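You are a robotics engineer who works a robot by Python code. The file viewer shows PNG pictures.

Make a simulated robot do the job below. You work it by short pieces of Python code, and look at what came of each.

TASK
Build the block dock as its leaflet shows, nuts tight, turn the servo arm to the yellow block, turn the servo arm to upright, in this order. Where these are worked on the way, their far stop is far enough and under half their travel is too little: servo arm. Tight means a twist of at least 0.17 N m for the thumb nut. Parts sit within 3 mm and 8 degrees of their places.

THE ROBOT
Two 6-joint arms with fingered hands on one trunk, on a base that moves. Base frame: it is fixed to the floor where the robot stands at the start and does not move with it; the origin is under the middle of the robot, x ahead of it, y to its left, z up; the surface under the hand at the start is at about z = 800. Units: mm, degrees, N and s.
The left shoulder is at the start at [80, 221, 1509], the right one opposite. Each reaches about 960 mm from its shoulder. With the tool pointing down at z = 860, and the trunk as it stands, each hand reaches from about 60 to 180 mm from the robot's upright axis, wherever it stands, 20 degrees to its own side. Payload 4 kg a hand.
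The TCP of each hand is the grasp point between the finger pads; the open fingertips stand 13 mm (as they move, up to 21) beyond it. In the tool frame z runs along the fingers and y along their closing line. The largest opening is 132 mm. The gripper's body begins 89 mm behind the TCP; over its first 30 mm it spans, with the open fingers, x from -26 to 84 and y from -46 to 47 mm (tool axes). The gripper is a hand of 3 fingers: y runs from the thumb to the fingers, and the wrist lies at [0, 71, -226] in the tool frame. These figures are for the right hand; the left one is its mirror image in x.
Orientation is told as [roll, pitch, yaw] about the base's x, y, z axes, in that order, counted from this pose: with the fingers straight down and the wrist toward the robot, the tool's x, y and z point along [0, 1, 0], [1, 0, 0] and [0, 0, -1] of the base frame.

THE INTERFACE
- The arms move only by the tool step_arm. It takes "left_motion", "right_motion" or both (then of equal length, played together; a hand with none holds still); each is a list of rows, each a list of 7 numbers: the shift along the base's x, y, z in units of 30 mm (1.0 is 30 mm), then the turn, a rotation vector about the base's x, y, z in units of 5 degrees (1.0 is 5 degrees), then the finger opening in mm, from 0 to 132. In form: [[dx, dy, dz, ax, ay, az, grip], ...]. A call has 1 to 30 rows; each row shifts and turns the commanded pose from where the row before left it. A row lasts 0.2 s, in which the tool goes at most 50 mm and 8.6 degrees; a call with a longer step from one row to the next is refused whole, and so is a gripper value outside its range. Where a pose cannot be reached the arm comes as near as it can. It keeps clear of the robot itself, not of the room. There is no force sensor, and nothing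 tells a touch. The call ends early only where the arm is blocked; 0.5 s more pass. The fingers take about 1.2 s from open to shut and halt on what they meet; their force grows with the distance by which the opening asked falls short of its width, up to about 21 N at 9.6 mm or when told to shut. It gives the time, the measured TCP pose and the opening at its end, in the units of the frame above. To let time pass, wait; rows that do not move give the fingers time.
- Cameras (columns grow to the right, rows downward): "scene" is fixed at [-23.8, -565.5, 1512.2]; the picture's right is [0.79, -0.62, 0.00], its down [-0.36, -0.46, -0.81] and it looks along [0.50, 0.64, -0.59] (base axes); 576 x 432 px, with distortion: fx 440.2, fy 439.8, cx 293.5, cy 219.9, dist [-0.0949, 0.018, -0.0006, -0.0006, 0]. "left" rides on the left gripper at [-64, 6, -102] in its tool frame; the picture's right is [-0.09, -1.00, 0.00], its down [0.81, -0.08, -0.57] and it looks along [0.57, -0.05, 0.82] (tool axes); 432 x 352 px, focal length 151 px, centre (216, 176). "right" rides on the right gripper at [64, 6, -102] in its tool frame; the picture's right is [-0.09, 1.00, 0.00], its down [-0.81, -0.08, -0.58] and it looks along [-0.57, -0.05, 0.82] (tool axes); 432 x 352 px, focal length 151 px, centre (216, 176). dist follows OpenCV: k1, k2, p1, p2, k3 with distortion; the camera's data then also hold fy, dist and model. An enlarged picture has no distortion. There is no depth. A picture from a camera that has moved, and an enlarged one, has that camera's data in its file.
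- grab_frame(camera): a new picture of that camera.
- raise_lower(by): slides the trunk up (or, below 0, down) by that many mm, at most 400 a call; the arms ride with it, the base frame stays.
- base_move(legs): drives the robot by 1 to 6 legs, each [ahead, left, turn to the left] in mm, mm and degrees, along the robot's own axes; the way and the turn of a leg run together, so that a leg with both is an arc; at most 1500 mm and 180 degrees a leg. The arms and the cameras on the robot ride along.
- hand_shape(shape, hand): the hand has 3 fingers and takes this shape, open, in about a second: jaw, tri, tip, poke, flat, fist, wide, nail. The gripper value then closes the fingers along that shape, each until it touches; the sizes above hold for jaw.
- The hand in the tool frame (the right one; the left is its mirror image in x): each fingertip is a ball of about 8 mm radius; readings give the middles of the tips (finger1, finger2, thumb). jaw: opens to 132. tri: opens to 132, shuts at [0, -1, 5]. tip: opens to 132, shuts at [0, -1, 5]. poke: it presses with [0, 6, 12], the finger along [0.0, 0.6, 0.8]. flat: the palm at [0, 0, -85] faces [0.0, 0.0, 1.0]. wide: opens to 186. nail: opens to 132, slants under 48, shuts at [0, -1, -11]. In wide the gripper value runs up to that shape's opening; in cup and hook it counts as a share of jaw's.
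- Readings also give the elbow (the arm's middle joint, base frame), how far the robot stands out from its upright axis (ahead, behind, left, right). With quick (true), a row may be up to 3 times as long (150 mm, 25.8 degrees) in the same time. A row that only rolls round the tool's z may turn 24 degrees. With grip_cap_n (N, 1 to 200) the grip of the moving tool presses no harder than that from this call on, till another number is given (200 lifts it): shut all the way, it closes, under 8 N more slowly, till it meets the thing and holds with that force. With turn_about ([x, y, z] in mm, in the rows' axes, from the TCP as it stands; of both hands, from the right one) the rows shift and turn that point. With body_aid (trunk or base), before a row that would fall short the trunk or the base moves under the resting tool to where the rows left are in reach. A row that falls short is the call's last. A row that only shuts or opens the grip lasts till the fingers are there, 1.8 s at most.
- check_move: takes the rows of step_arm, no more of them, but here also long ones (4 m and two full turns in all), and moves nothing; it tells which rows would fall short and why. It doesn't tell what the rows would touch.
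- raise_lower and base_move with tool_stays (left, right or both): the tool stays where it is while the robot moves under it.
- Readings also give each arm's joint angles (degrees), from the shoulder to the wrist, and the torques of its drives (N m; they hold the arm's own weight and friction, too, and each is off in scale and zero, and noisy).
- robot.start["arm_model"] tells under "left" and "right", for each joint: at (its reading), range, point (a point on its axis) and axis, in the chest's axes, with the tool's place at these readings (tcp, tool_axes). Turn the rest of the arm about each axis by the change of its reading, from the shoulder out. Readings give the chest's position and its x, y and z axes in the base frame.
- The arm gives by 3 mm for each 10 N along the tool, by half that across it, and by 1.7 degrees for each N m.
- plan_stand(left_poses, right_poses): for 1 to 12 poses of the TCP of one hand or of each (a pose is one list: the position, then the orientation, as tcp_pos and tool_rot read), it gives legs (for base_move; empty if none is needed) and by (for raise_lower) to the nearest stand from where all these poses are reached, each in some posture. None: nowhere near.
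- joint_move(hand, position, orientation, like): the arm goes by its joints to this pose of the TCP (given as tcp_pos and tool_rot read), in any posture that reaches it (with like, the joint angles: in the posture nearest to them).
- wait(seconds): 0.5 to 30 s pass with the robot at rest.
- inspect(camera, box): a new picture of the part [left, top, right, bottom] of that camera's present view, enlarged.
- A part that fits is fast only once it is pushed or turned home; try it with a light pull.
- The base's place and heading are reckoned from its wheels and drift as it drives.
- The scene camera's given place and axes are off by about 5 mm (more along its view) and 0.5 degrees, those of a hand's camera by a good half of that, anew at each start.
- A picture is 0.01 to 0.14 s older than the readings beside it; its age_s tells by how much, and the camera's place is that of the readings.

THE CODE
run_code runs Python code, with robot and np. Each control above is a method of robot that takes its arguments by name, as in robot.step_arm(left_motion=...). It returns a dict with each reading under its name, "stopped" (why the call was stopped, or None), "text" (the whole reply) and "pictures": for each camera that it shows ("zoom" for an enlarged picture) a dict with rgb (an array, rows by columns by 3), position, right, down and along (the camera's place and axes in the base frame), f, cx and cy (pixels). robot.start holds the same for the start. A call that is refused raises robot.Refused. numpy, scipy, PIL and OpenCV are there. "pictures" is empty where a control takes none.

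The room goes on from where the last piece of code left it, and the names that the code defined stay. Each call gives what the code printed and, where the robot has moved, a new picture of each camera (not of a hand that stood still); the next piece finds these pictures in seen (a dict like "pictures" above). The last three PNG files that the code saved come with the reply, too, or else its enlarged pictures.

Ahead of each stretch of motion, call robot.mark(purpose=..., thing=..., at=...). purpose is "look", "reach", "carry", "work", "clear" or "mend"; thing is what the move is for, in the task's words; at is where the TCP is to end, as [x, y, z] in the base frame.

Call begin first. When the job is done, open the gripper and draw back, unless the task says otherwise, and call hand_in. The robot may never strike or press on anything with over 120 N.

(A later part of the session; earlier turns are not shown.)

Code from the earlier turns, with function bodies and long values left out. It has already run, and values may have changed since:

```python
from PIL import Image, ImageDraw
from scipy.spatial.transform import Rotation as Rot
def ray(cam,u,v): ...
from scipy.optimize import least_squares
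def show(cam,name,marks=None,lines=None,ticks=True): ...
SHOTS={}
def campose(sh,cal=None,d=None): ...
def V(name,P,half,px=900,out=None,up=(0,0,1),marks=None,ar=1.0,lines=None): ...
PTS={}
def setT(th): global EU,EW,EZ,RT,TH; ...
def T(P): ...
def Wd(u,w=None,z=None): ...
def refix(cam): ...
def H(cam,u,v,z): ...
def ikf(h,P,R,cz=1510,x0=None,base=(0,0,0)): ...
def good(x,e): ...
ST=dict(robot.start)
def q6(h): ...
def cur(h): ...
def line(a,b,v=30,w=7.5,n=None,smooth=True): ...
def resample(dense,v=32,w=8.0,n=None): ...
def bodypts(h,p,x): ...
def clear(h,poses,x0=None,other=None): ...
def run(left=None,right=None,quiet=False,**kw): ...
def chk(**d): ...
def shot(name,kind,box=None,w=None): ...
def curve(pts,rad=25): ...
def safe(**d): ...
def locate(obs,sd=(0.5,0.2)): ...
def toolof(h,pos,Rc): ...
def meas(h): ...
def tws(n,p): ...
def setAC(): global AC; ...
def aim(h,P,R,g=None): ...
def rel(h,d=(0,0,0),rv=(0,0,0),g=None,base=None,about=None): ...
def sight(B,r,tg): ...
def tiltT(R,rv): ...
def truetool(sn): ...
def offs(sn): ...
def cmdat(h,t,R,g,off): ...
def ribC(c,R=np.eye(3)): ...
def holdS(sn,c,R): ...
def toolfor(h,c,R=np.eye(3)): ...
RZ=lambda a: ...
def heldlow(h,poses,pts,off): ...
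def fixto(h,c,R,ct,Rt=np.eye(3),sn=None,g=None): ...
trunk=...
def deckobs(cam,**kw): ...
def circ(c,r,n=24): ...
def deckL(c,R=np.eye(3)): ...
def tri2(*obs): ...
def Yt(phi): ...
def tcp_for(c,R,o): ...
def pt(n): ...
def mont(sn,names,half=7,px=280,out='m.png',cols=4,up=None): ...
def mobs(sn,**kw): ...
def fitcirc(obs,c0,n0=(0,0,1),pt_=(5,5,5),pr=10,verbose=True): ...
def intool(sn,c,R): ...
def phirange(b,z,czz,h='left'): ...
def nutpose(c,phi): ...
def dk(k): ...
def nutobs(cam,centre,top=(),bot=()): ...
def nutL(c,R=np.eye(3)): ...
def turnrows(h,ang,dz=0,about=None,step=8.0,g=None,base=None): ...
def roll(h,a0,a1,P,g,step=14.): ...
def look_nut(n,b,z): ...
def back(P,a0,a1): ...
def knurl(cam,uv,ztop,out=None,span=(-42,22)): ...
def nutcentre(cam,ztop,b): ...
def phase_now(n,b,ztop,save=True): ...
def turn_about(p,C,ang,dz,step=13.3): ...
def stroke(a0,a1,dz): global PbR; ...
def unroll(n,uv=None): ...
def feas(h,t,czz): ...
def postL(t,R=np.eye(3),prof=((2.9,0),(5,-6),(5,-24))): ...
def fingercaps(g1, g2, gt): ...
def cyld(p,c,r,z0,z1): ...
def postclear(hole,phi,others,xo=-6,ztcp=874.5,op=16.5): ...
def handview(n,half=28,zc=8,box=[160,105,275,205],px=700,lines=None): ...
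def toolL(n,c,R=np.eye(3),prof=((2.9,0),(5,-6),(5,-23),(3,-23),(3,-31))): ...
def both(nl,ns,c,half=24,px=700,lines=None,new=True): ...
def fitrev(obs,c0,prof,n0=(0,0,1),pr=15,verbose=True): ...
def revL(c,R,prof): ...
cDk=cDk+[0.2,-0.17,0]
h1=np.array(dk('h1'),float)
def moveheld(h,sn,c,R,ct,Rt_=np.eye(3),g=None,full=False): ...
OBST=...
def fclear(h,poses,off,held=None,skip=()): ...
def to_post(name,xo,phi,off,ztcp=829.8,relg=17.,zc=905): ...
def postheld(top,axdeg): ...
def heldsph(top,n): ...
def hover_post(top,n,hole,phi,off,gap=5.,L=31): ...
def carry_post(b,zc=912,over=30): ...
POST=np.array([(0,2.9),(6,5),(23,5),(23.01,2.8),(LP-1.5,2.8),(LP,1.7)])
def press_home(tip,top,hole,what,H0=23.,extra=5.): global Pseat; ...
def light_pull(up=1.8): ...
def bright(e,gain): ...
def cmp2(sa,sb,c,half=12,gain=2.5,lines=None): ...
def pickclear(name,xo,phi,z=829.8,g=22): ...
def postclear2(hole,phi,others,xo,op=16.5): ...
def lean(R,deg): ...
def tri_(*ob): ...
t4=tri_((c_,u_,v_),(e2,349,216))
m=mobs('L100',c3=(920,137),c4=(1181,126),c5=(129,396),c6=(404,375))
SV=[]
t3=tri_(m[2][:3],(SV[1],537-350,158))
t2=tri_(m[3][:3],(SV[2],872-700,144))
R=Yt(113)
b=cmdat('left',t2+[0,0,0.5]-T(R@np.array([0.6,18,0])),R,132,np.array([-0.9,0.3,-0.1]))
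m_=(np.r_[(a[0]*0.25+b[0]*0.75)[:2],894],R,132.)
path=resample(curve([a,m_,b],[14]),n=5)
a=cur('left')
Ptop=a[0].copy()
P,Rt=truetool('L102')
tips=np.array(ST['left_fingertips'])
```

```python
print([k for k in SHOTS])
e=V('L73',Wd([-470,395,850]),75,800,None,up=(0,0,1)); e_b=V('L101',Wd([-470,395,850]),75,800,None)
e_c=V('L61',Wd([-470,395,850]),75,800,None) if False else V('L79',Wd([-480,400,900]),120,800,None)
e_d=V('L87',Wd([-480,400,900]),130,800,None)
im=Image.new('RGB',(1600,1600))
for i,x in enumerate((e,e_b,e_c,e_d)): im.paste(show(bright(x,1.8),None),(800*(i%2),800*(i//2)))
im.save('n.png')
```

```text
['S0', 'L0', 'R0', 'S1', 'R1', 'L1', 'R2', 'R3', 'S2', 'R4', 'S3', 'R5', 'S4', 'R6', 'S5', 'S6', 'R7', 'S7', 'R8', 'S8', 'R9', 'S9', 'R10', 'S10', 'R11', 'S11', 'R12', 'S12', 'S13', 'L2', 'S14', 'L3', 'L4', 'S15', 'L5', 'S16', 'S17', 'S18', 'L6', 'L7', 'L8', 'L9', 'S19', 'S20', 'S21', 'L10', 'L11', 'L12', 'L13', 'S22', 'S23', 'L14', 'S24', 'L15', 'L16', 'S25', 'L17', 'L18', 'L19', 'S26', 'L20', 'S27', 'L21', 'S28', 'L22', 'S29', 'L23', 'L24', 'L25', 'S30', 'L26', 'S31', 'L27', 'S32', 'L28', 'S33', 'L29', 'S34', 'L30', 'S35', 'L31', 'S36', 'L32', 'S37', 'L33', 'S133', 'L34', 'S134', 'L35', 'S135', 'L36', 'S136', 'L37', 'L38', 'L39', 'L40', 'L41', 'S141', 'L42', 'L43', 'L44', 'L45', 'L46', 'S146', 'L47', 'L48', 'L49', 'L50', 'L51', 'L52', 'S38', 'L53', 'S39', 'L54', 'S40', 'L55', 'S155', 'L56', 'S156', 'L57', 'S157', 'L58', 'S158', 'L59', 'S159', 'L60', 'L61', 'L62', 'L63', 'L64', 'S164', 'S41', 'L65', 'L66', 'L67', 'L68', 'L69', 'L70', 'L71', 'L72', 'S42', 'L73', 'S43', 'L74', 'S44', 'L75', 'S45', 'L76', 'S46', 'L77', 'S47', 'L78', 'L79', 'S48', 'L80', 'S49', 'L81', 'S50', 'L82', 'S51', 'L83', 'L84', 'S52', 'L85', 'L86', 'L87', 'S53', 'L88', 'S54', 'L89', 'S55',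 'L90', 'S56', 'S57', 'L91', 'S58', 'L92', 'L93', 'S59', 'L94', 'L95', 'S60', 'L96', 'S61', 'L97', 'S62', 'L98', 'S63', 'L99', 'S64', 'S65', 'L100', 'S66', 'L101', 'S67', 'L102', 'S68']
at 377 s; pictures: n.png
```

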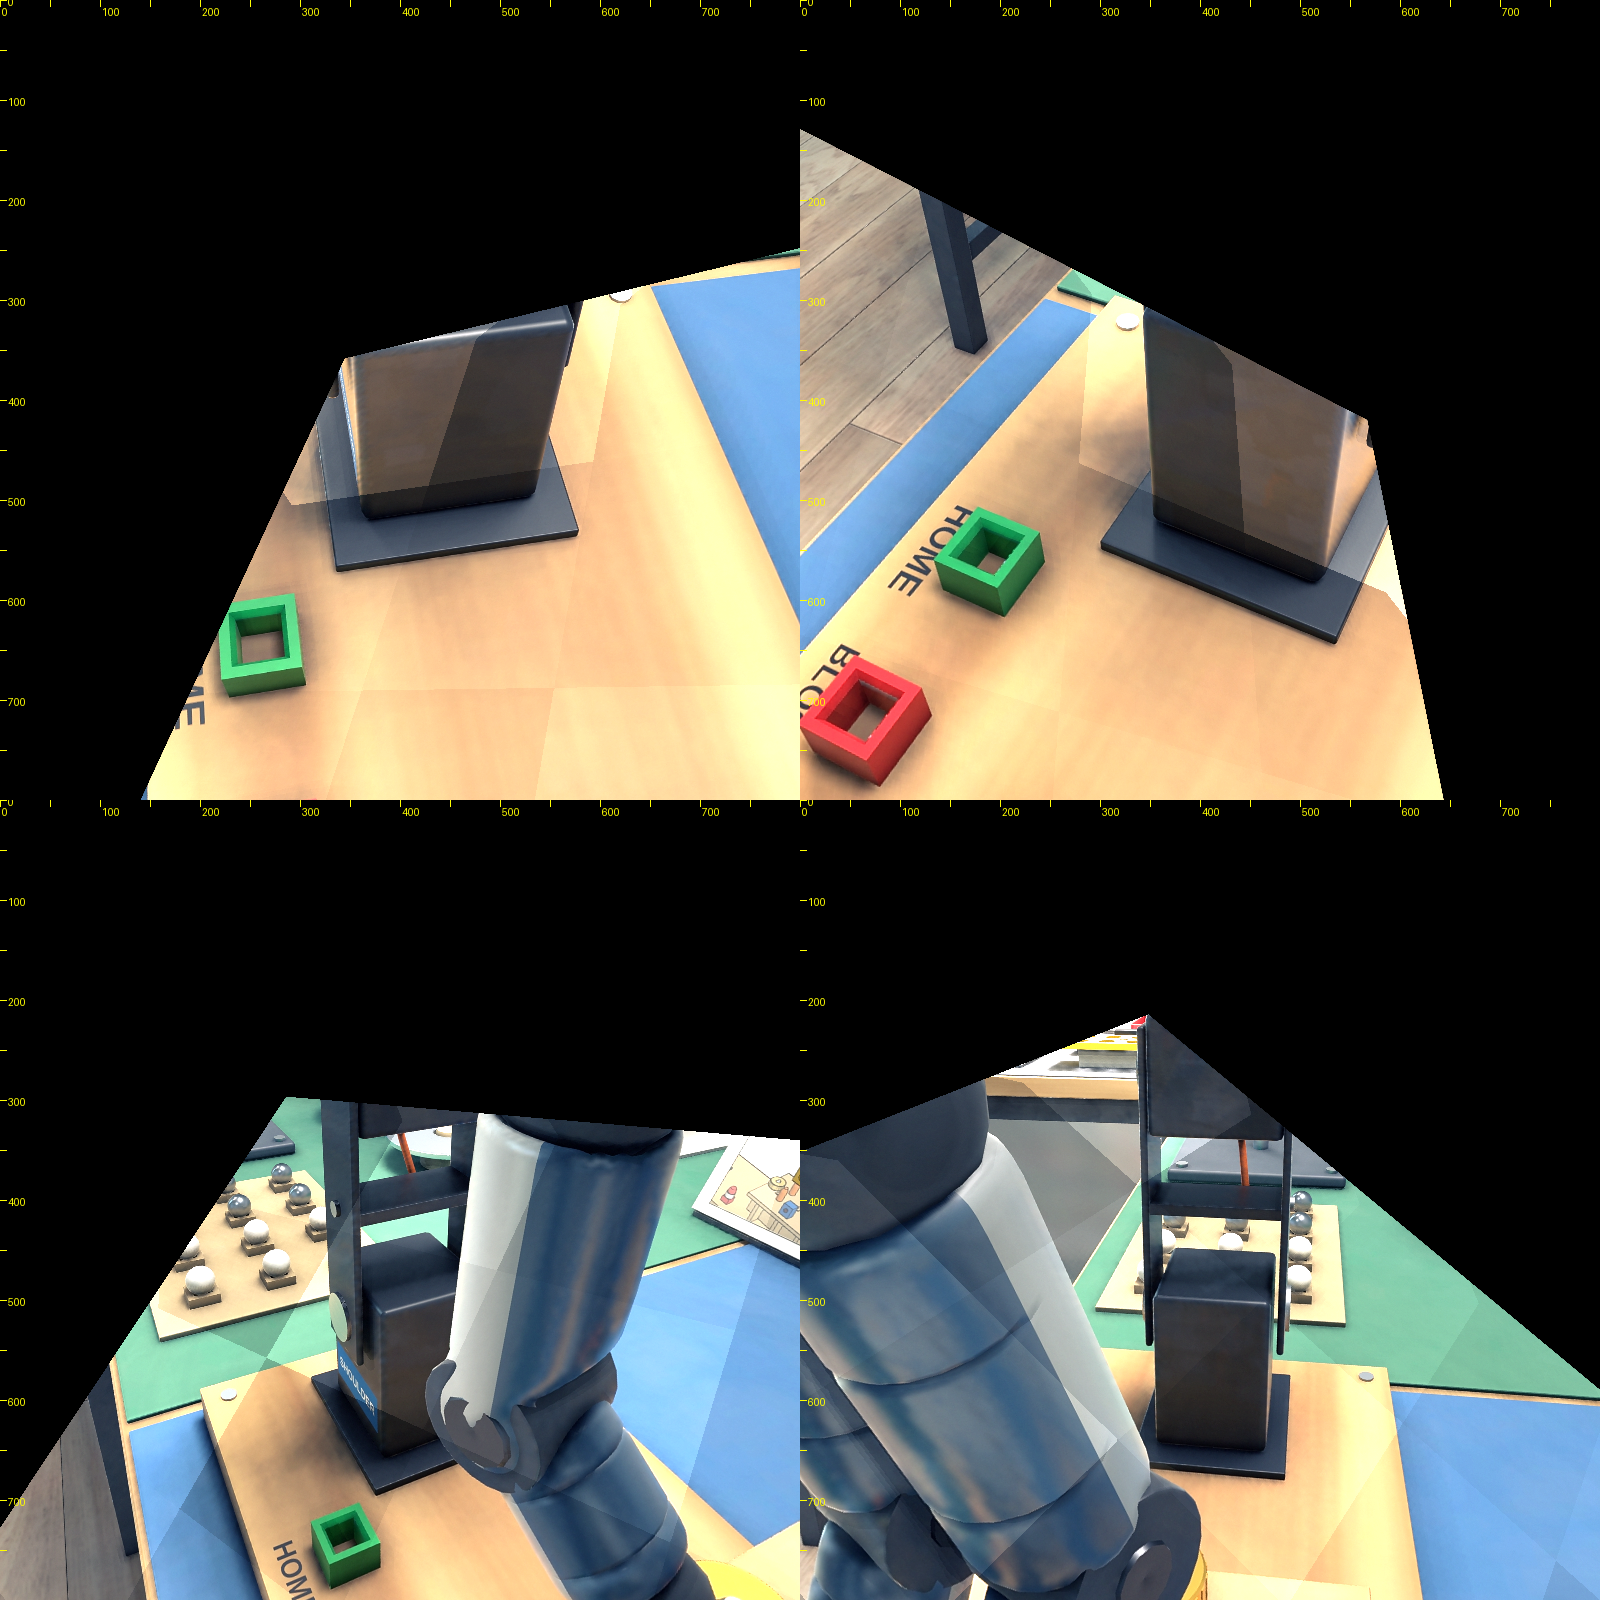

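```python
mont('L101',['boltL','boltR'],half=10,px=260,cols=4); locate(mobs('L101',c0=(127,127),c1=(378,130)),sd=(1.0,0.15))
e_b=V('L101',Wd([-470,395,850]),75,800,None) 
for nm,c,u,v,z in (('base fl',e,337,571,812.75),('base fr',e,578,535,812.75),('box fl',e,366,519,815.7),('box fr',e,535,496,815.7),('box fl',e_d,356,647,815.7),('box fr',e_d,466,652,815.7)):
    print(nm,H(c,u,v,z).round(1))
def onplane(c,u,v,axis,val):
    c=refix(c); p=T(c['position']); d=T(ray(c,u,v)); return p+d*(val-p[axis])/d[axis]
for nm,u,v in (('top front l',354,497),('top front r',473,500),('bracket l bottom',349,545),('bracket r bottom',481,555),('bar l',360,418),('bar r',480,420),('elbow box bl',350,333),('elbow box br',483,339)):
    print(nm,onplane(e_d,u,v,0,-470).round(1),onplane(e_d,u,v,0,-474).round(1))
print(T(PTS['sockG']),T(PTS['sockR']))
show(bright(V('S0',Wd([-484,403,940]),150,1000,None),2.0),'p.png')
```

```text
located L101 [-0.4  -0.37  0.74  0.01 -0.05  0.05] res [0.04, 0.04]
base fl [-455.3  379.3  812.8]
base fr [-455.3  431.3  812.8]
box fl [-464.9  386.8  815.7]
box fr [-464.6  423.8  815.7]
box fl [-462.1  387.2  815.7]
box fr [-464.4  424.7  815.7]
top front l [-470.   386.1  869. ] [-474.   385.3  866.9]
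top front r [-470.   425.1  870.5] [-474.   424.9  868.5]
bracket l bottom [-470.   384.   850.7] [-474.   383.2  848.3]
bracket r bottom [-470.   428.3  850.4] [-474.   428.3  848. ]
bar l [-470.   388.6  897. ] [-474.   387.8  895.4]
bar r [-470.   426.4  898.3] [-474.   426.3  896.8]
elbow box bl [-470.   386.   924.8] [-474.   385.2  923.6]
elbow box br [-470.   426.4  924.4] [-474.   426.2  923.3]
[-440.21504471  363.33065367  822.37641113] [-401.69589437  362.95157728  822.37641107]
at 377 s; pictures: m.png, p.png
```

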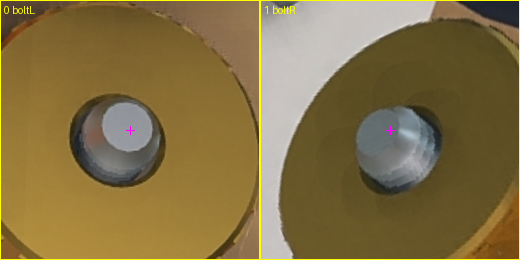

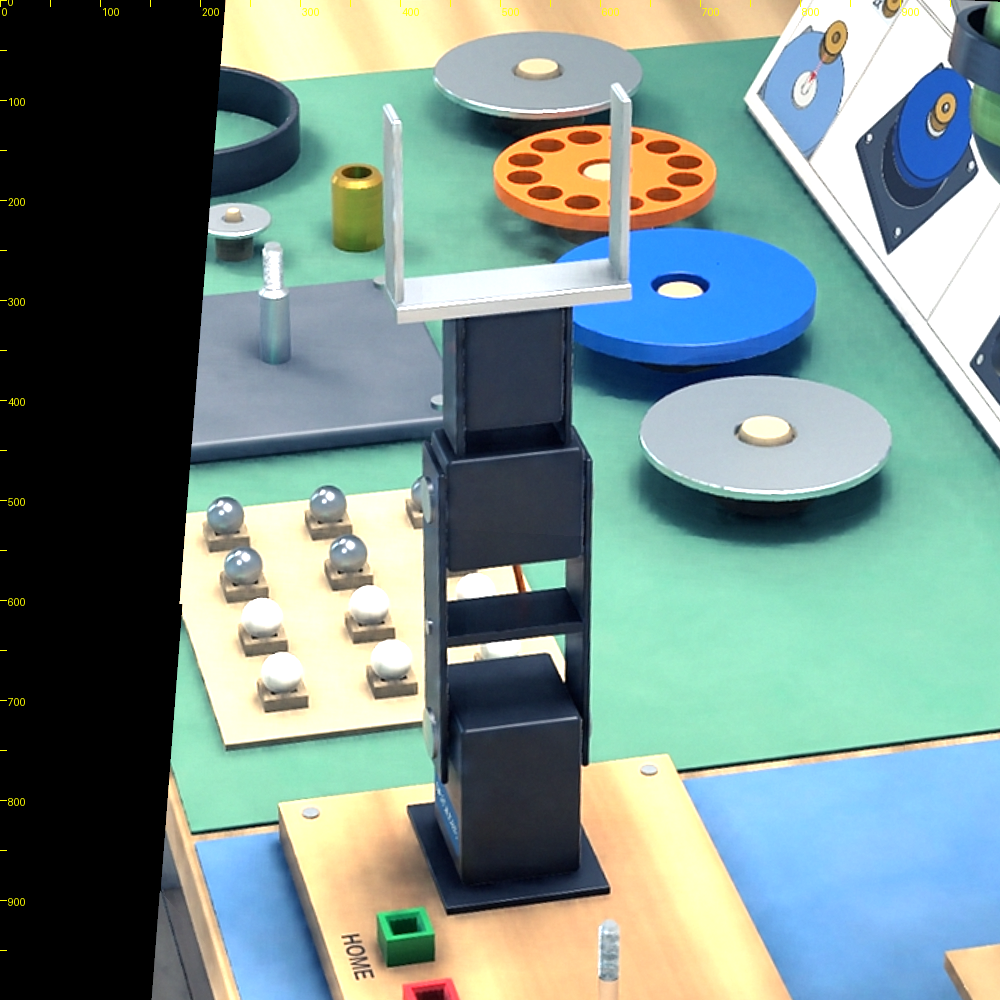

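```python
for czz in (1584,1550,1520,1480):
    out=[]
    for nm,t in (('s1',[-165,410,828]),('s2',[43,359,828]),('sm',[-305,373,872]),('sp',[-305,437,872]),('sp+',[-305,437,920])):
        x,e=ikf('right',Wd(t),lean(Yt(180),5),czz); out.append('%s %s %s'%(nm,'ok' if good(x,e) else 'BAD',x[[2,4,5]].round(0)))
    print(czz,' | '.join(out))
    print('   left', 'lg',feas('left',[-61,359,830],czz),'lr',feas('left',[-9,359,830],czz),'sockG',feas('left',[-440,363,840],czz),'sockR+',feas('left',[-402,363,870],czz))
print(q6('right').round(0))
```

```text
1584 s1 ok [  58.  -54. -103.] | s2 ok [  89.  -46. -121.] | sm ok [ 34. -59. -91.] | sp BAD [ 16. -49. -90.] | sp+ ok [  43.  -62. -102.]
   left lg [[-180, 145], [160, 175]] lr [[-180, -40], [-25, 140], [155, 175]] sockG [[-180, -160], [-145, 175]] sockR+ [[-180, -165], [-145, 175]]
1550 s1 ok [  68.  -60. -108.] | s2 ok [  96.  -50. -125.] | sm ok [ 49. -66. -97.] | sp ok [  37.  -59. -100.] | sp+ ok [  54.  -68. -107.]
   left lg [[-180, 145], [160, 175]] lr [[-180, 140], [155, 175]] sockG [[-180, -160], [-140, 175]] sockR+ [[-180, -165], [-145, -15], [65, 175]]
1520 s1 ok [  75.  -65. -111.] | s2 ok [ 103.  -55. -128.] | sm ok [  57.  -72. -101.] | sp ok [  48.  -65. -105.] | sp+ ok [  61.  -73. -111.]
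   left lg [[-180, -60], [10, 145], [165, 175]] lr [[-180, -55], [-10, 140], [155, 175]] sockG [[-180, -160], [-140, -5], [65, 175]] sockR+ [[-180, -165], [-145, -30], [80, 175]]
1480 s1 ok [  83.  -71. -115.] | s2 ok [ 110.  -60. -131.] | sm ok [  67.  -78. -106.] | sp ok [  59.  -72. -110.] | sp+ ok [  69.  -79. -114.]
   left lg [[-180, -80], [30, 145], [165, 175]] lr [[-180, -85], [20, 140], [155, 175]] sockG [[-180, -160], [-140, -30], [85, 175]] sockR+ [[-180, -165], [-145, -45], [95, 175]]
[  58.  -11.  111.  -31.  -65. -109.]
at 377 s; pictures: none, as the robot has not moved
```

```python
sc=V('S0',Wd([-484,403,940]),150,100,None)
cam0=seen['scene']
def scene_px(u,v,z):
    s=SHOTS['S68']; p,R=campose(s); d=R@np.array([(u-293.5)/440.2,(v-219.9)/439.8,1]); return T(p+d*(z-p[2])/d[2])
print('other table',scene_px(185,125,800).round(0),scene_px(10,158,800).round(0),scene_px(70,150,800).round(0))
a=cur('left')
w1=(np.r_[Ptop[:2],903],a[1],132.); w2=(Wd([-385,300,905]),lean(Yt(55),8),132.); b=(Wd([-510,215,905]),lean(Yt(-38),10),132.)
path=resample(curve([(Ptop,a[1],132.),w1,w2,b],[14,70]),v=25,w=8.2)
xs=clear('left',[(p[0],p[1],40) for p in path]); print(np.array(xs)[:,4].round(0)); print(safe(left=path)); print(np.array([T(p[0]) for p in path]).round(0))
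xl,e_=ikf('left',b[0]-[0,0,34],b[1],1550,xs[-1])
for t in ([-305,373,872],[-305,373,920],[-305,437,872]):
    x,e_=ikf('right',Wd(t),lean(Yt(180),5),1550)
    B,r=bodypts('right',(Wd(t)+[0,0,34],lean(Yt(180),5),20),x); O,orr=bodypts('left',(b[0],b[1],60),xl)
    print('arm gap',(np.linalg.norm(B[:,None]-O[None],axis=-1)-r[:,None]-orr[None]).min().round(0))
```

```text
other table [-1169.   310.   800.] [-1088.  -307.   800.] [-1084.  -113.   800.]
left 22 rows {'servo': 27, 'leaf': 232, 'low': 874, 'arm': 311} end q [ 29.  -4.  89. -30. -88. -84.] BAD [(8, [11.0, 0.0, 84.0, 16.0, -113.0, 28.0], np.float64(0.0)), (9, [12.0, -0.0, 84.0, 11.0, -115.0, 19.0], np.float64(0.0)), (10, [13.0, -1.0, 85.0, 5.0, -116.0, 9.0], np.float64(0.0))]
[ -81.  -86.  -91.  -96. -101. -105. -108. -111. -113. -115. -116. -116. -116. -114. -112. -109. -106. -102.  -98.  -93.  -90.  -88.]
left hand would fall short: row 11 (row 11: joint 5 at its end (1 is at the shoulder); short by 7.0 mm and 4.0 degrees; another posture of the arm reaches the last pose; with body_aid the robot looks for a place from which the rows are in reach)
left fingertips at the last pose, as now bent (base frame): [[363.0, 398.0, 929.0], [383.0, 411.0, 929.0], [380.0, 393.0, 923.0]]
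False
[[-318.  398.  888.]
 [-322.  393.  902.]
 [-331.  380.  903.]
 [-340.  367.  904.]
 [-349.  354.  904.]
 [-357.  341.  904.]
 [-367.  329.  904.]
 [-376.  318.  905.]
 [-386.  308.  905.]
 [-396.  298.  905.]
 [-405.  289.  905.]
 [-416.  281.  905.]
 [-426.  273.  905.]
 [-436.  265.  905.]
 [-446.  258.  905.]
 [-457.  251.  905.]
 [-467.  244.  905.]
 [-478.  237.  905.]
 [-488.  230.  905.]
 [-499.  223.  905.]
 [-506.  217.  905.]
 [-510.  215.  905.]]
arm gap 79.0
arm gap 79.0
arm gap 125.0
at 377 s; pictures: scene
```

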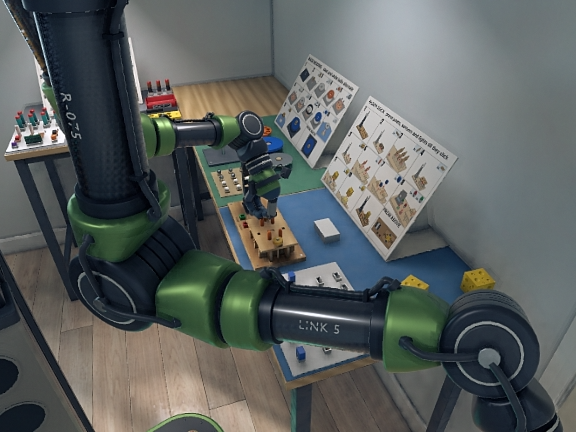

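```python
S1c=np.array([-165,410,824.]); S2c=np.array([43,359,824.])
VS=[V('L49',Wd(S1c),20,500,None),V('L69',Wd(S1c),20,500,None),V('L87',Wd(S1c),20,500,None),V('L49',Wd(S2c),20,500,None,up=Wd([0,1,0])),V('L93',Wd(S2c),20,500,None),V('L69',Wd(S2c),20,500,None)]
im=Image.new('RGB',(1500,1000))
for i,x in enumerate(VS): im.paste(show(bright(x,1.5),None),(500*(i%3),500*(i//3)))
im.save('n.png')
```

```text
at 377 s; pictures: n.png
```

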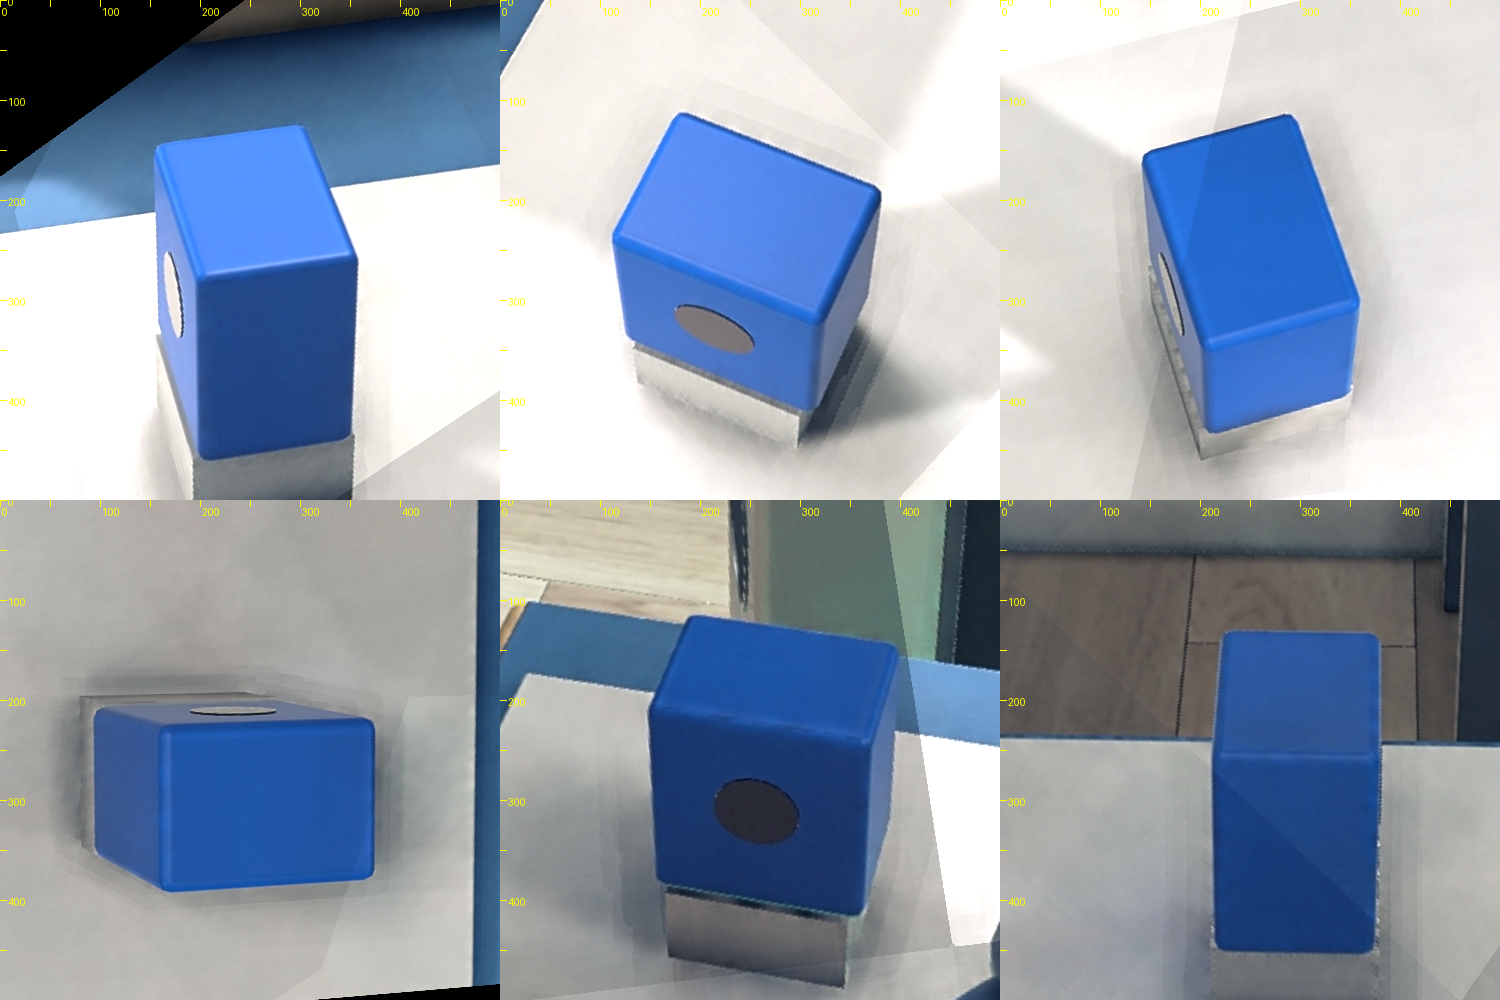

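```python
def boxfit(ob,c0,dims0,fixd=False):
    rs=[(T(refix(c)['position']),T(ray(refix(c),u,v)),np.array(m,float)) for c,u,v,m in ob]
    def f(x):
        R=Rot.from_rotvec(np.radians(x[3:6])).as_matrix(); d=dims0+x[6:]
        return np.r_[np.concatenate([np.cross(R@(m*d)+c0+x[:3]-p,dd/np.linalg.norm(dd))/0.15 for p,dd,m in rs]),x[3:6]/3,x[6:]/(0.01 if fixd else 3)]
    s=least_squares(f,np.zeros(9),loss='soft_l1',f_scale=2); x=s.x
    print('top centre',(c0+x[:3]).round(2),'rot',x[3:6].round(1),'dims',(dims0+x[6:]).round(2),'rms',np.sqrt(np.mean(s.fun[:-6]**2)).round(2)); return c0+x[:3],Rot.from_rotvec(np.radians(x[3:6])).as_matrix(),dims0+x[6:]
ob=[(VS[0],155,146,(-1,-1,0)),(VS[0],303,124,(-1,1,0)),(VS[0],358,256,(1,1,0)),(VS[0],200,277,(1,-1,0)),(VS[0],200,461,(1,-1,-1)),(VS[0],352,437,(1,1,-1)),
    (VS[1],180,111,(-1,1,0)),(VS[1],382,188,(1,1,0)),(VS[1],319,322,(1,-1,0)),(VS[1],112,235,(-1,-1,0)),(VS[1],311,411,(1,-1,-1)),(VS[1],127,340,(-1,-1,-1)),
    (VS[2],208,345,(-1,1,0)),(VS[2],360,300,(-1,-1,0)),(VS[2],294,113,(1,-1,0)),(VS[2],141,155,(1,1,0)),(VS[2],208,435,(-1,1,-1)),(VS[2],351,396,(-1,-1,-1))]
cS1,RS1,dS=boxfit(ob,np.array([-165,410,832.]),np.array([8,6,20.]))
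ob=[(VS[3],163,225,(-1,1,0)),(VS[3],375,217,(1,1,0)),(VS[3],375,379,(1,-1,0)),(VS[3],163,393,(-1,-1,0)),(VS[3],95,207,(-1,1,-1)),(VS[3],95,352,(-1,-1,-1)),
    (VS[5],224,130,(1,1,0)),(VS[5],380,133,(1,-1,0)),(VS[5],381,254,(-1,-1,0)),(VS[5],213,252,(-1,1,0)),(VS[5],215,452,(-1,1,-1)),(VS[5],376,454,(-1,-1,-1))]
cS2,RS2,_=boxfit(ob,np.array([43,359,832.]),dS,True)
```

```text
top centre [-165.35  410.33  829.2 ] rot [-0.1  0.3  0.3] dims [ 8.59  6.21 19.58] rms 1.01
top centre [ 42.48 355.28 830.22] rot [-0.1  0.1 -0. ] dims [ 8.59  6.22 19.58] rms 1.1
at 377 s; pictures: none, as the robot has not moved
```

```python
a=cur('left')
w2=(Wd([-385,300,905]),lean(Yt(55),15),132.); b=(Wd([-510,215,905]),lean(Yt(-38),20),132.)
pl=resample(curve([(Ptop,a[1],132.),w1,w2,b],[14,70]),v=25,w=8.2)
xs=clear('left',[(p[0],p[1],40) for p in pl]); print(np.array(xs)[:,4].round(0))
ar=cur('right'); offRr=np.array([1.5,-3.5,2.5])
br=cmdat('right',[cS2[0],cS2[1],898],Yt(180),24,offRr)
mr=(Wd([200,385,965]),Yt(150),22.)
pr=resample(curve([ar,mr,br],[90]),n=len(pl))
print(max(np.degrees(Rot.from_matrix(q[1]@p[1].T).magnitude()) for p,q in zip(pr[:-1],pr[1:])))
xr=clear('right',pr); print(safe(left=pl),safe(right=pr))
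```

```text
left 22 rows {'servo': 33, 'leaf': 232, 'low': 874, 'arm': 303} end q [ 35.  -4.  89. -20. -85. -91.]  []
[ -81.  -85.  -90.  -94.  -98. -101. -104. -106. -108. -109. -110. -109. -109. -107. -105. -103. -100.  -96.  -93.  -89.  -86.  -85.]
5.610556498442806
right 22 rows {'servo': 456, 'leaf': 321, 'low': 882, 'arm': 257} end q [ -26.  -25.  103.  -35.  -53. -119.]  []
right hand would fall short: row 8, 9, 10, 11, 12, 13, 14, 15, 16, 17, 18, 19, 20, 21, 22 (row 8: the arm would meet the robot's body; short by 17.0 mm and 4.0 degrees; another posture of the arm reaches the last pose; with body_aid the robot looks for a place from which the rows are in reach)
right fingertips at the last pose, as now bent (base frame): [[303.0, -161.0, 893.0], [311.0, -139.0, 893.0], [340.0, -162.0, 895.0]]
True False
at 377 s; pictures: scene
```

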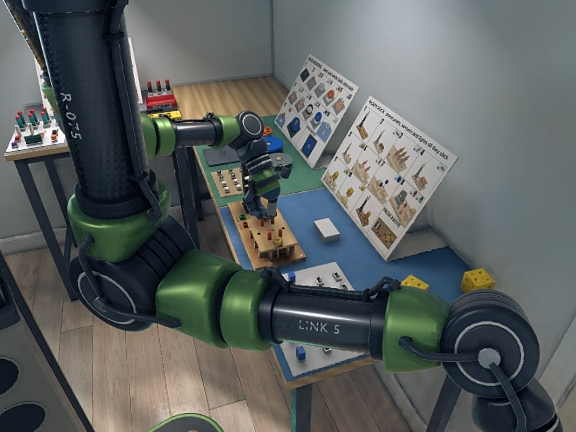

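```python
print(np.array(xr).round(0)[::3])
for z in (898,862,830):
  for mw in (470,):
    br=cmdat('right',[cS2[0],cS2[1],z],Yt(180),24,offRr); mr=(Wd([160,mw+20,945]),Yt(160),22.)
    pr=resample(curve([ar,mr,br],[90]),n=22); print(z,mw); chk(right=pr)
```

```text
[[  57.  -11.  111.  -30.  -64. -111.]
 [  52.  -18.  115.  -27.  -59. -121.]
 [  44.  -24.  118.  -26.  -56. -129.]
 [  31.  -29.  119.  -26.  -54. -134.]
 [  16.  -32.  118.  -28.  -54. -133.]
 [  -2.  -31.  115.  -31.  -55. -128.]
 [ -17.  -29.  109.  -34.  -54. -122.]
 [ -26.  -25.  103.  -35.  -53. -119.]]
898 470
every row is in reach
right fingertips at the last pose, as now bent (base frame): [[302.0, -161.0, 893.0], [310.0, -139.0, 893.0], [339.0, -162.0, 895.0]]
862 470
every row is in reach
right fingertips at the last pose, as now bent (base frame): [[302.0, -162.0, 858.0], [310.0, -139.0, 857.0], [339.0, -162.0, 859.0]]
830 470
every row is in reach
right fingertips at the last pose, as now bent (base frame): [[302.0, -162.0, 825.0], [310.0, -139.0, 825.0], [339.0, -162.0, 827.0]]
at 377 s; pictures: scene
```

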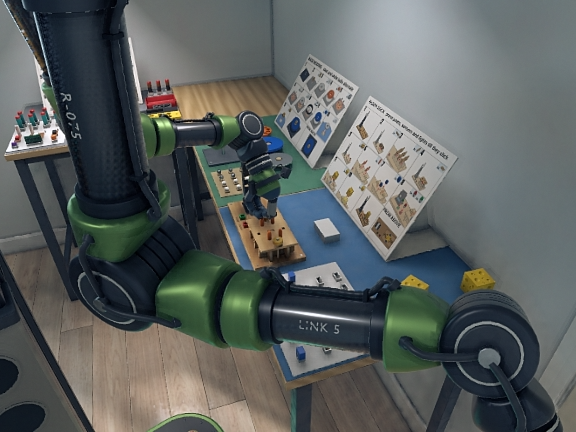

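```python
br=cmdat('right',[cS2[0],cS2[1],898],Yt(180),24,offRr); mr=(Wd([160,490,945]),Yt(160),22.)
pr=resample(curve([ar,mr,br],[90]),n=len(pl)+1)
a=cur('left'); run(left=[(Ptop-[0,0,14],a[1],132.)]); print(ST['left_joint torques'])
pl=[(Ptop-[0,0,4],a[1],132.)]+pl
robot.mark(purpose='reach',thing='first blue sensor',at=Wd([cS2[0],cS2[1],829]).round(0).tolist())
if safe(left=pl) and safe(right=pr):
    run(left=pl,right=pr)
    trunk(-34)
    shot('R13','right'); shot('S69','scene',[235,190,320,280])
    L=sum([revL(c,np.eye(3),POST[[0]]) for c in (t2-[0,0,1.05],t3,np.array([-335.65,418.92,877.57]),np.array([-274.67,391.47,877.78]))],[])
    show(V('S69',Wd(cDk+[0,0,8]),55,1100,None,ar=0.8),'n.png',lines=L)
    show(V('R13',Wd(cS2-[0,0,5]),30,700,None,up=Wd([-1,0,0])),'p.png')
```

```text
left T [-318.71  397.87  870.21] err [-0.47 -0.21  4.92] [ 0.09  0.52 -0.5 ] rot [-0.3, -0.5, 93.6] gap 0.0 cz 1584.9 t 377.7
[-1.29, 7.66, 0.49, 3.82, 0.18, 0.51, -0.54]
left T [-509.51  215.88  904.56] err [ 0.49  0.88 -0.44] [-0.11 -0.15 -0.59] rot [-0.1, -20.0, -57.6] gap 0.0 cz 1585.1 t 383.9
right T [ 41.86 353.53 898.67] err [ 0.88 -5.24  3.17] [ 1.28 -0.22 -0.34] rot [0.2, 1.3, 160.7] gap 22.8 cz 1585.1 t 383.9
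left T [-510.63  214.01  871.13] err [-0.63 -0.99  0.13] [-0.1  -0.05 -0.66] rot [0.0, -19.9, -57.7] gap 0.0 cz 1551.8 t 385.0
right T [ 43.15 353.08 864.48] err [ 2.17 -5.69  2.98] [ 1.4  -0.24 -0.5 ] rot [0.3, 1.3, 160.7] gap 22.8 cz 1551.8 t 385.0
at 385 s; pictures: scene, right, left, n.png, p.png
```

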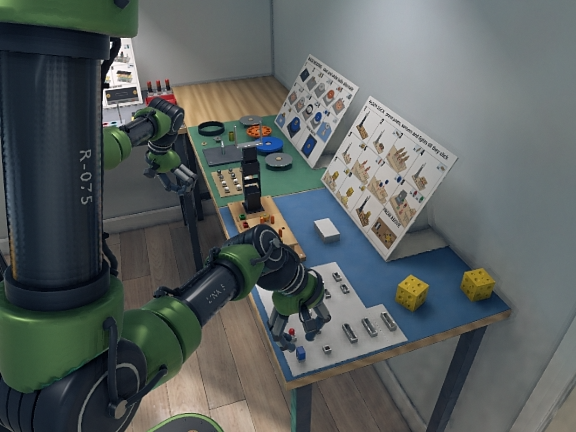

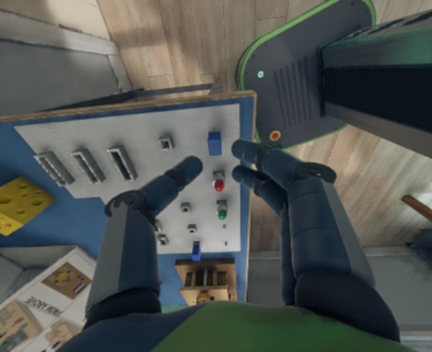

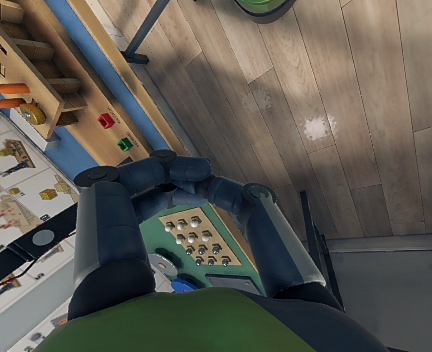

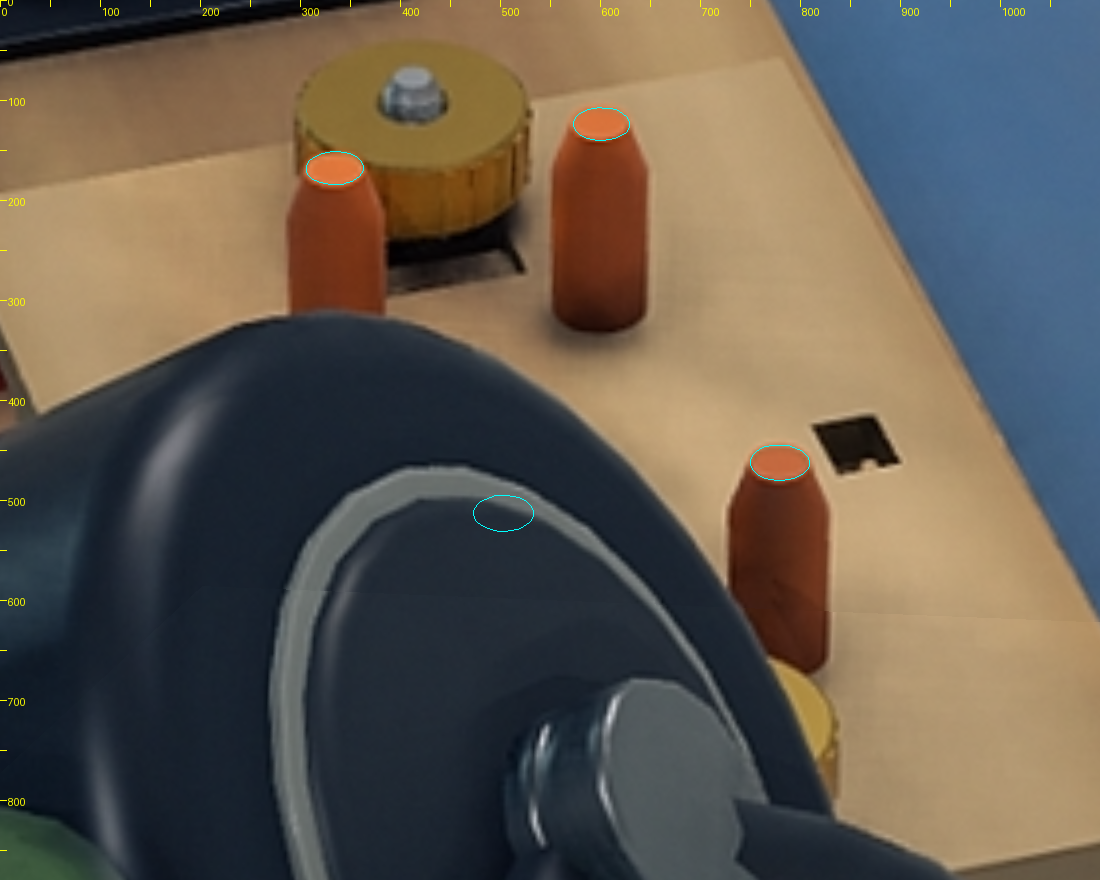

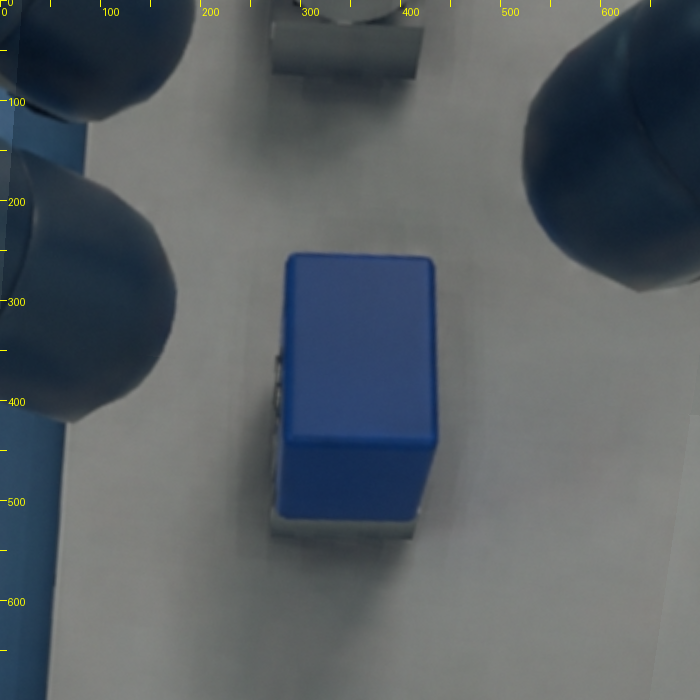

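```python
eR=V('R13',Wd(cS2-[0,0,5]),30,700,None,up=Wd([-1,0,0]))
mont('R13',['rv_pm','rv_pp','boltR',cS1],half=12,px=300,cols=4)
def senpt(c,R,m): return c+R@(np.array(m)*dS)
ob_s=[(eR,287,253,senpt(cS2,RS2,(-1,-1,0))),(eR,435,257,senpt(cS2,RS2,(-1,1,0))),(eR,438,444,senpt(cS2,RS2,(1,1,0))),(eR,283,441,senpt(cS2,RS2,(1,-1,0))),(eR,279,519,senpt(cS2,RS2,(1,-1,-1))),(eR,418,521,senpt(cS2,RS2,(1,1,-1)))]
```

```text
at 385 s; pictures: m.png
```

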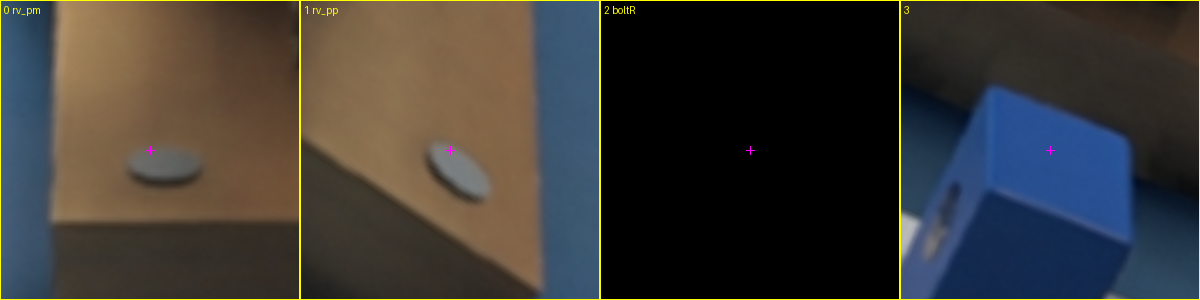

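```python
locate(ob_s+mobs('R13',c0=(164,163),c1=(459,171),c3=(1059,164)),sd=(1.5,0.2)); oR=offs('R13')
P,Rt=truetool('R13'); a=cur('right')
dRw=Yt(180)@Rt.T            # rotation that squares the true hand to the sensor
tgt=Wd([cS2[0],cS2[1],cS2[2]-0.6])
b=(a[0]+tgt-P,dRw@a[1],24.)
m_=(np.r_[b[0][:2],a[0][2]-12],b[1],24.)
path=[m_]+line(m_,b,n=3); print(safe(right=path)); print(T(b[0]),np.degrees(T(Rot.from_matrix(dRw).as_rotvec())).round(2))
run(right=path); print(ST['right_fingertips'])
shot('R14','right',[150,100,285,215]); P,Rt=truetool('R14')
def senL(c,R=np.eye(3),peg=False):
    k=lambda m: Wd(senpt(c,R,m))
    L=[np.array([k((a_,b_,z)) for a_,b_ in ((-1,-1),(1,-1),(1,1),(-1,1),(-1,-1))]) for z in (0,-1)]
    return L+[np.array([k((a_,b_,0)),k((a_,b_,-1))]) for a_,b_ in ((-1,-1),(1,-1),(1,1),(-1,1))]
eR=V('R14',P+Rt@[0,0,6],28,700,None,up=-Rt[:,0]); show(eR,'p.png',lines=senL(T(P)+[0,0,0.6],RT.T@Rt@Yt(180).T@RT))
```

```text
located R13 [ 0.46  1.29  1.04 -0.06  0.14  0.02] res [0.18, 0.11, 0.1, 0.16, 0.07, 0.3, 0.09, 0.13, 0.23]
R13 true TCP [ 41.31 352.5  864.42] off [ 0.33 -6.27  2.92] rot off [ 1.27 -0.16 -0.43]
True
[ 42.14754133 361.55017474 826.69458605] [-1.27  0.16  0.43]
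right T [ 43.9  357.33 830.46] err [ 1.75 -4.22  3.77] [ 1.26 -0.16 -0.33] rot [0.0, -0.2, 161.1] gap 22.8 cz 1551.8 t 386.3
[[12.2, 18.8, 4.8], [-11.6, 18.9, 4.7], [-0.3, -20.2, 4.5]]
at 386 s; pictures: scene, right, p.png
```

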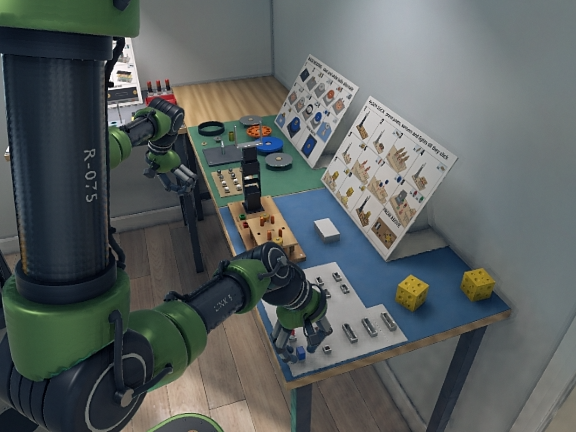

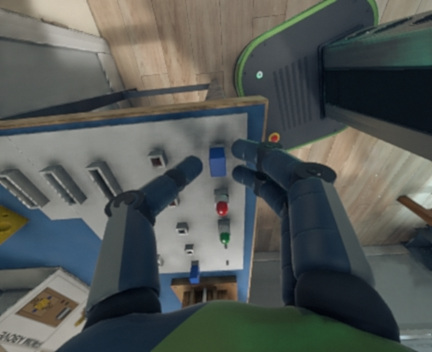

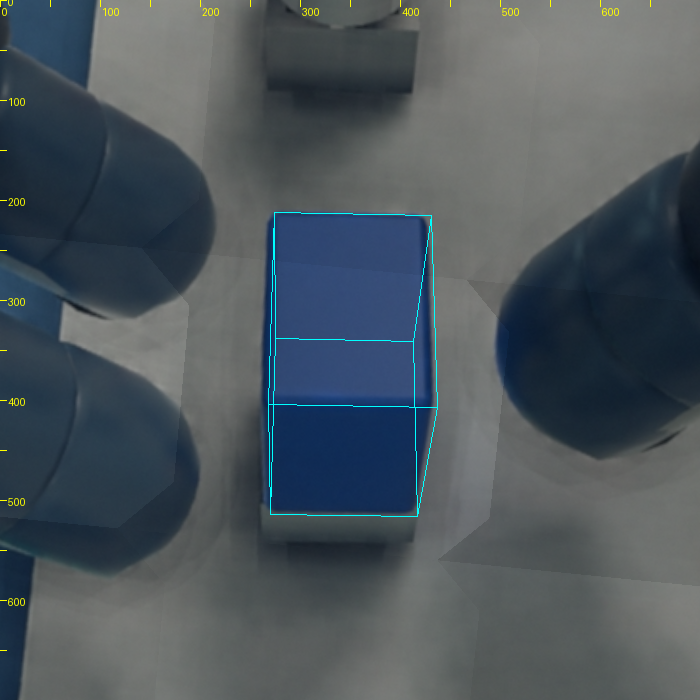

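```python
cDk=np.array([-305.27,405.19,854.68]); RDk=Rot.from_euler('z',0.64,degrees=True).as_matrix()
sp=np.array(dk('sp')); sm=np.array(dk('sm')); print(sp,sm)
for k,hn in (('P_h1','h1'),('P_h2','h2'),('P_h3','h3'),('P_h4','h4')): OBST[k]=(np.array(dk(hn)),5,855,877.8)
a=cur('right')
r=run(right=[(a[0],a[1],0.),(a[0],a[1],0.)],grip_cap_n=18,quiet=True); print(ST['right_finger_gap'],ST['right_fingertips'])
shot('R15','right',[150,100,285,215]); P,Rt=truetool('R15')
eR=V('R15',P+Rt@[0,0,6],28,700,None,up=-Rt[:,0]); show(bright(eR,1.3),'p.png',lines=senL(T(P)+[0,0,0.6],RT.T@Rt@Yt(180).T@RT))
```

```text
[-305.627436    437.18800368  854.68      ] [-304.912564    373.19199632  854.68      ]
10.1 [[12.2, 12.6, 5.1], [-10.9, 11.4, 4.9], [0.2, -10.5, 3.2]]
at 388 s; pictures: scene, right, p.png
```

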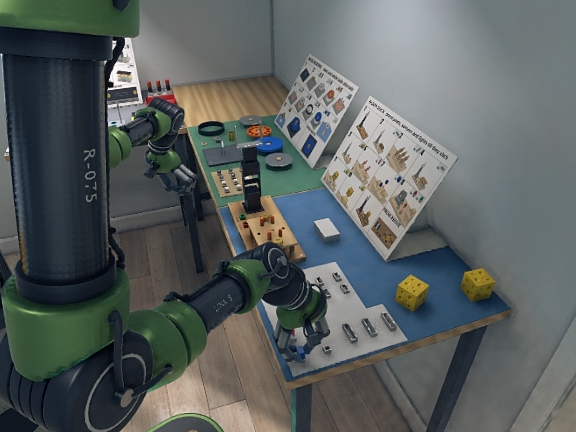

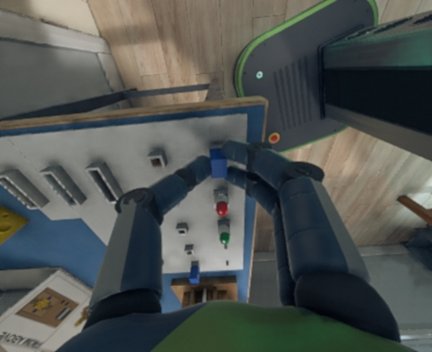

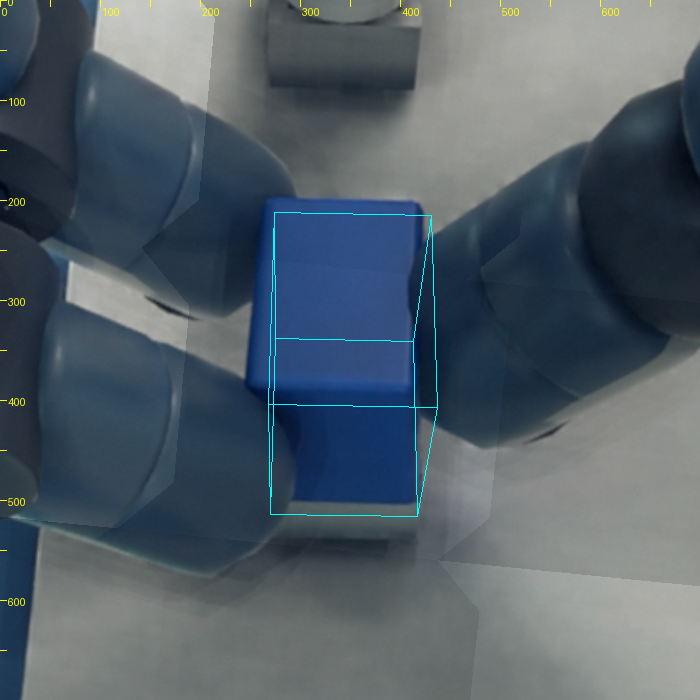

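```python
a=cur('right'); offRD=np.array([1.0,-4.5,3.0])
Rb=lean(a[1],4); Rb=Rot.from_euler('z',0.6,degrees=True).as_matrix()@Rb
top_t=np.array([0,1.3,-2.0])
b=cmdat('right',sp+[0,0,19.6+8+5]-T(Rb@top_t),Rb,0,offRD)
up1=(a[0]+[0,0,6],a[1],0.); up2=(a[0]+[0,0,15],a[1],0.)
w1=(Wd([15,425,895]),a[1],0.); w2=(np.r_[(b[0]+Wd([26,3,0]))[:2],912],Rb,0.)
path=[up1,up2]+resample(curve([up2,w1,w2,b],[50,22]),v=30)[1:]
held=np.array([[x,1,z,7.5] for x in (-3,3) for z in (4,11)]+[[0,0,22,5]],float)
del OBST['sen2']
print(np.array([T(p[0]) for p in path]).round(0)); xs=clear('right',path); c_=fclear('right',path,offRD,held); ok=safe(right=path); print(ok)
if ok and c_>3:
    robot.mark(purpose='carry',thing='first blue sensor',at=(b[0]-[0,0,13]).round(0).tolist())
    run(right=path); print(ST['right_fingertips'])
    def three(nr,ns,nl,c,half=24,px=620,lines=None,new=True):
        if new: shot('R%d'%nr,'right'); shot('S%d'%ns,'scene',[235,190,320,280]); shot('L%d'%nl,'left',[0,0,150,200])
        P,Rt=truetool('R%d'%nr)
        es=[V('R%d'%nr,Wd(c),half,px,None,up=-Rt[:,0]),V('S%d'%ns,Wd(c),half,px,None),V('L%d'%nl,Wd(c),half,px,None)]
        im=Image.new('RGB',(3*px,px))
        for i,e in enumerate(es): im.paste(show(bright(e,1.3),None,lines=lines),(px*i,0))
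        im.save('n.png'); return es
    es=three(16,70,103,sp+[0,0,16])
    mont('R16',['boltL','boltR','rv_pp','rv_pm']+[np.array(dk(k))+[0,0,23] for k in ('h1','h2','h3','h4')],half=9,px=260,cols=4)
```

```text
[[  42.  362.  833.]
 [  42.  362.  842.]
 [  32.  385.  861.]
 [  21.  405.  878.]
 [   0.  420.  891.]
 [ -27.  428.  897.]
 [ -56.  430.  899.]
 [ -84.  432.  901.]
 [-113.  434.  902.]
 [-142.  436.  904.]
 [-171.  438.  906.]
 [-199.  440.  907.]
 [-228.  442.  909.]
 [-257.  444.  911.]
 [-284.  445.  905.]
 [-300.  444.  890.]
 [-307.  443.  882.]]
right 17 rows {'servo': 107, 'leaf': 189, 'low': 819, 'arm': 165} end q [ -44.   33.   39.  -36.  -59. -102.]  []
finger clearance (6.0, 'P_h3', 15)
True
right T [-306.    437.18  884.64] err [ 0.66 -5.62  2.47] [ 1.3 -0.2 -0.5] rot [0.1, -4.0, 161.6] gap 8.7 cz 1551.3 t 392.2
[[12.2, 12.6, 5.1], [-12.1, 11.0, 4.9], [-0.8, -11.4, 3.7]]
at 392 s; pictures: scene, right, n.png, m.png
```

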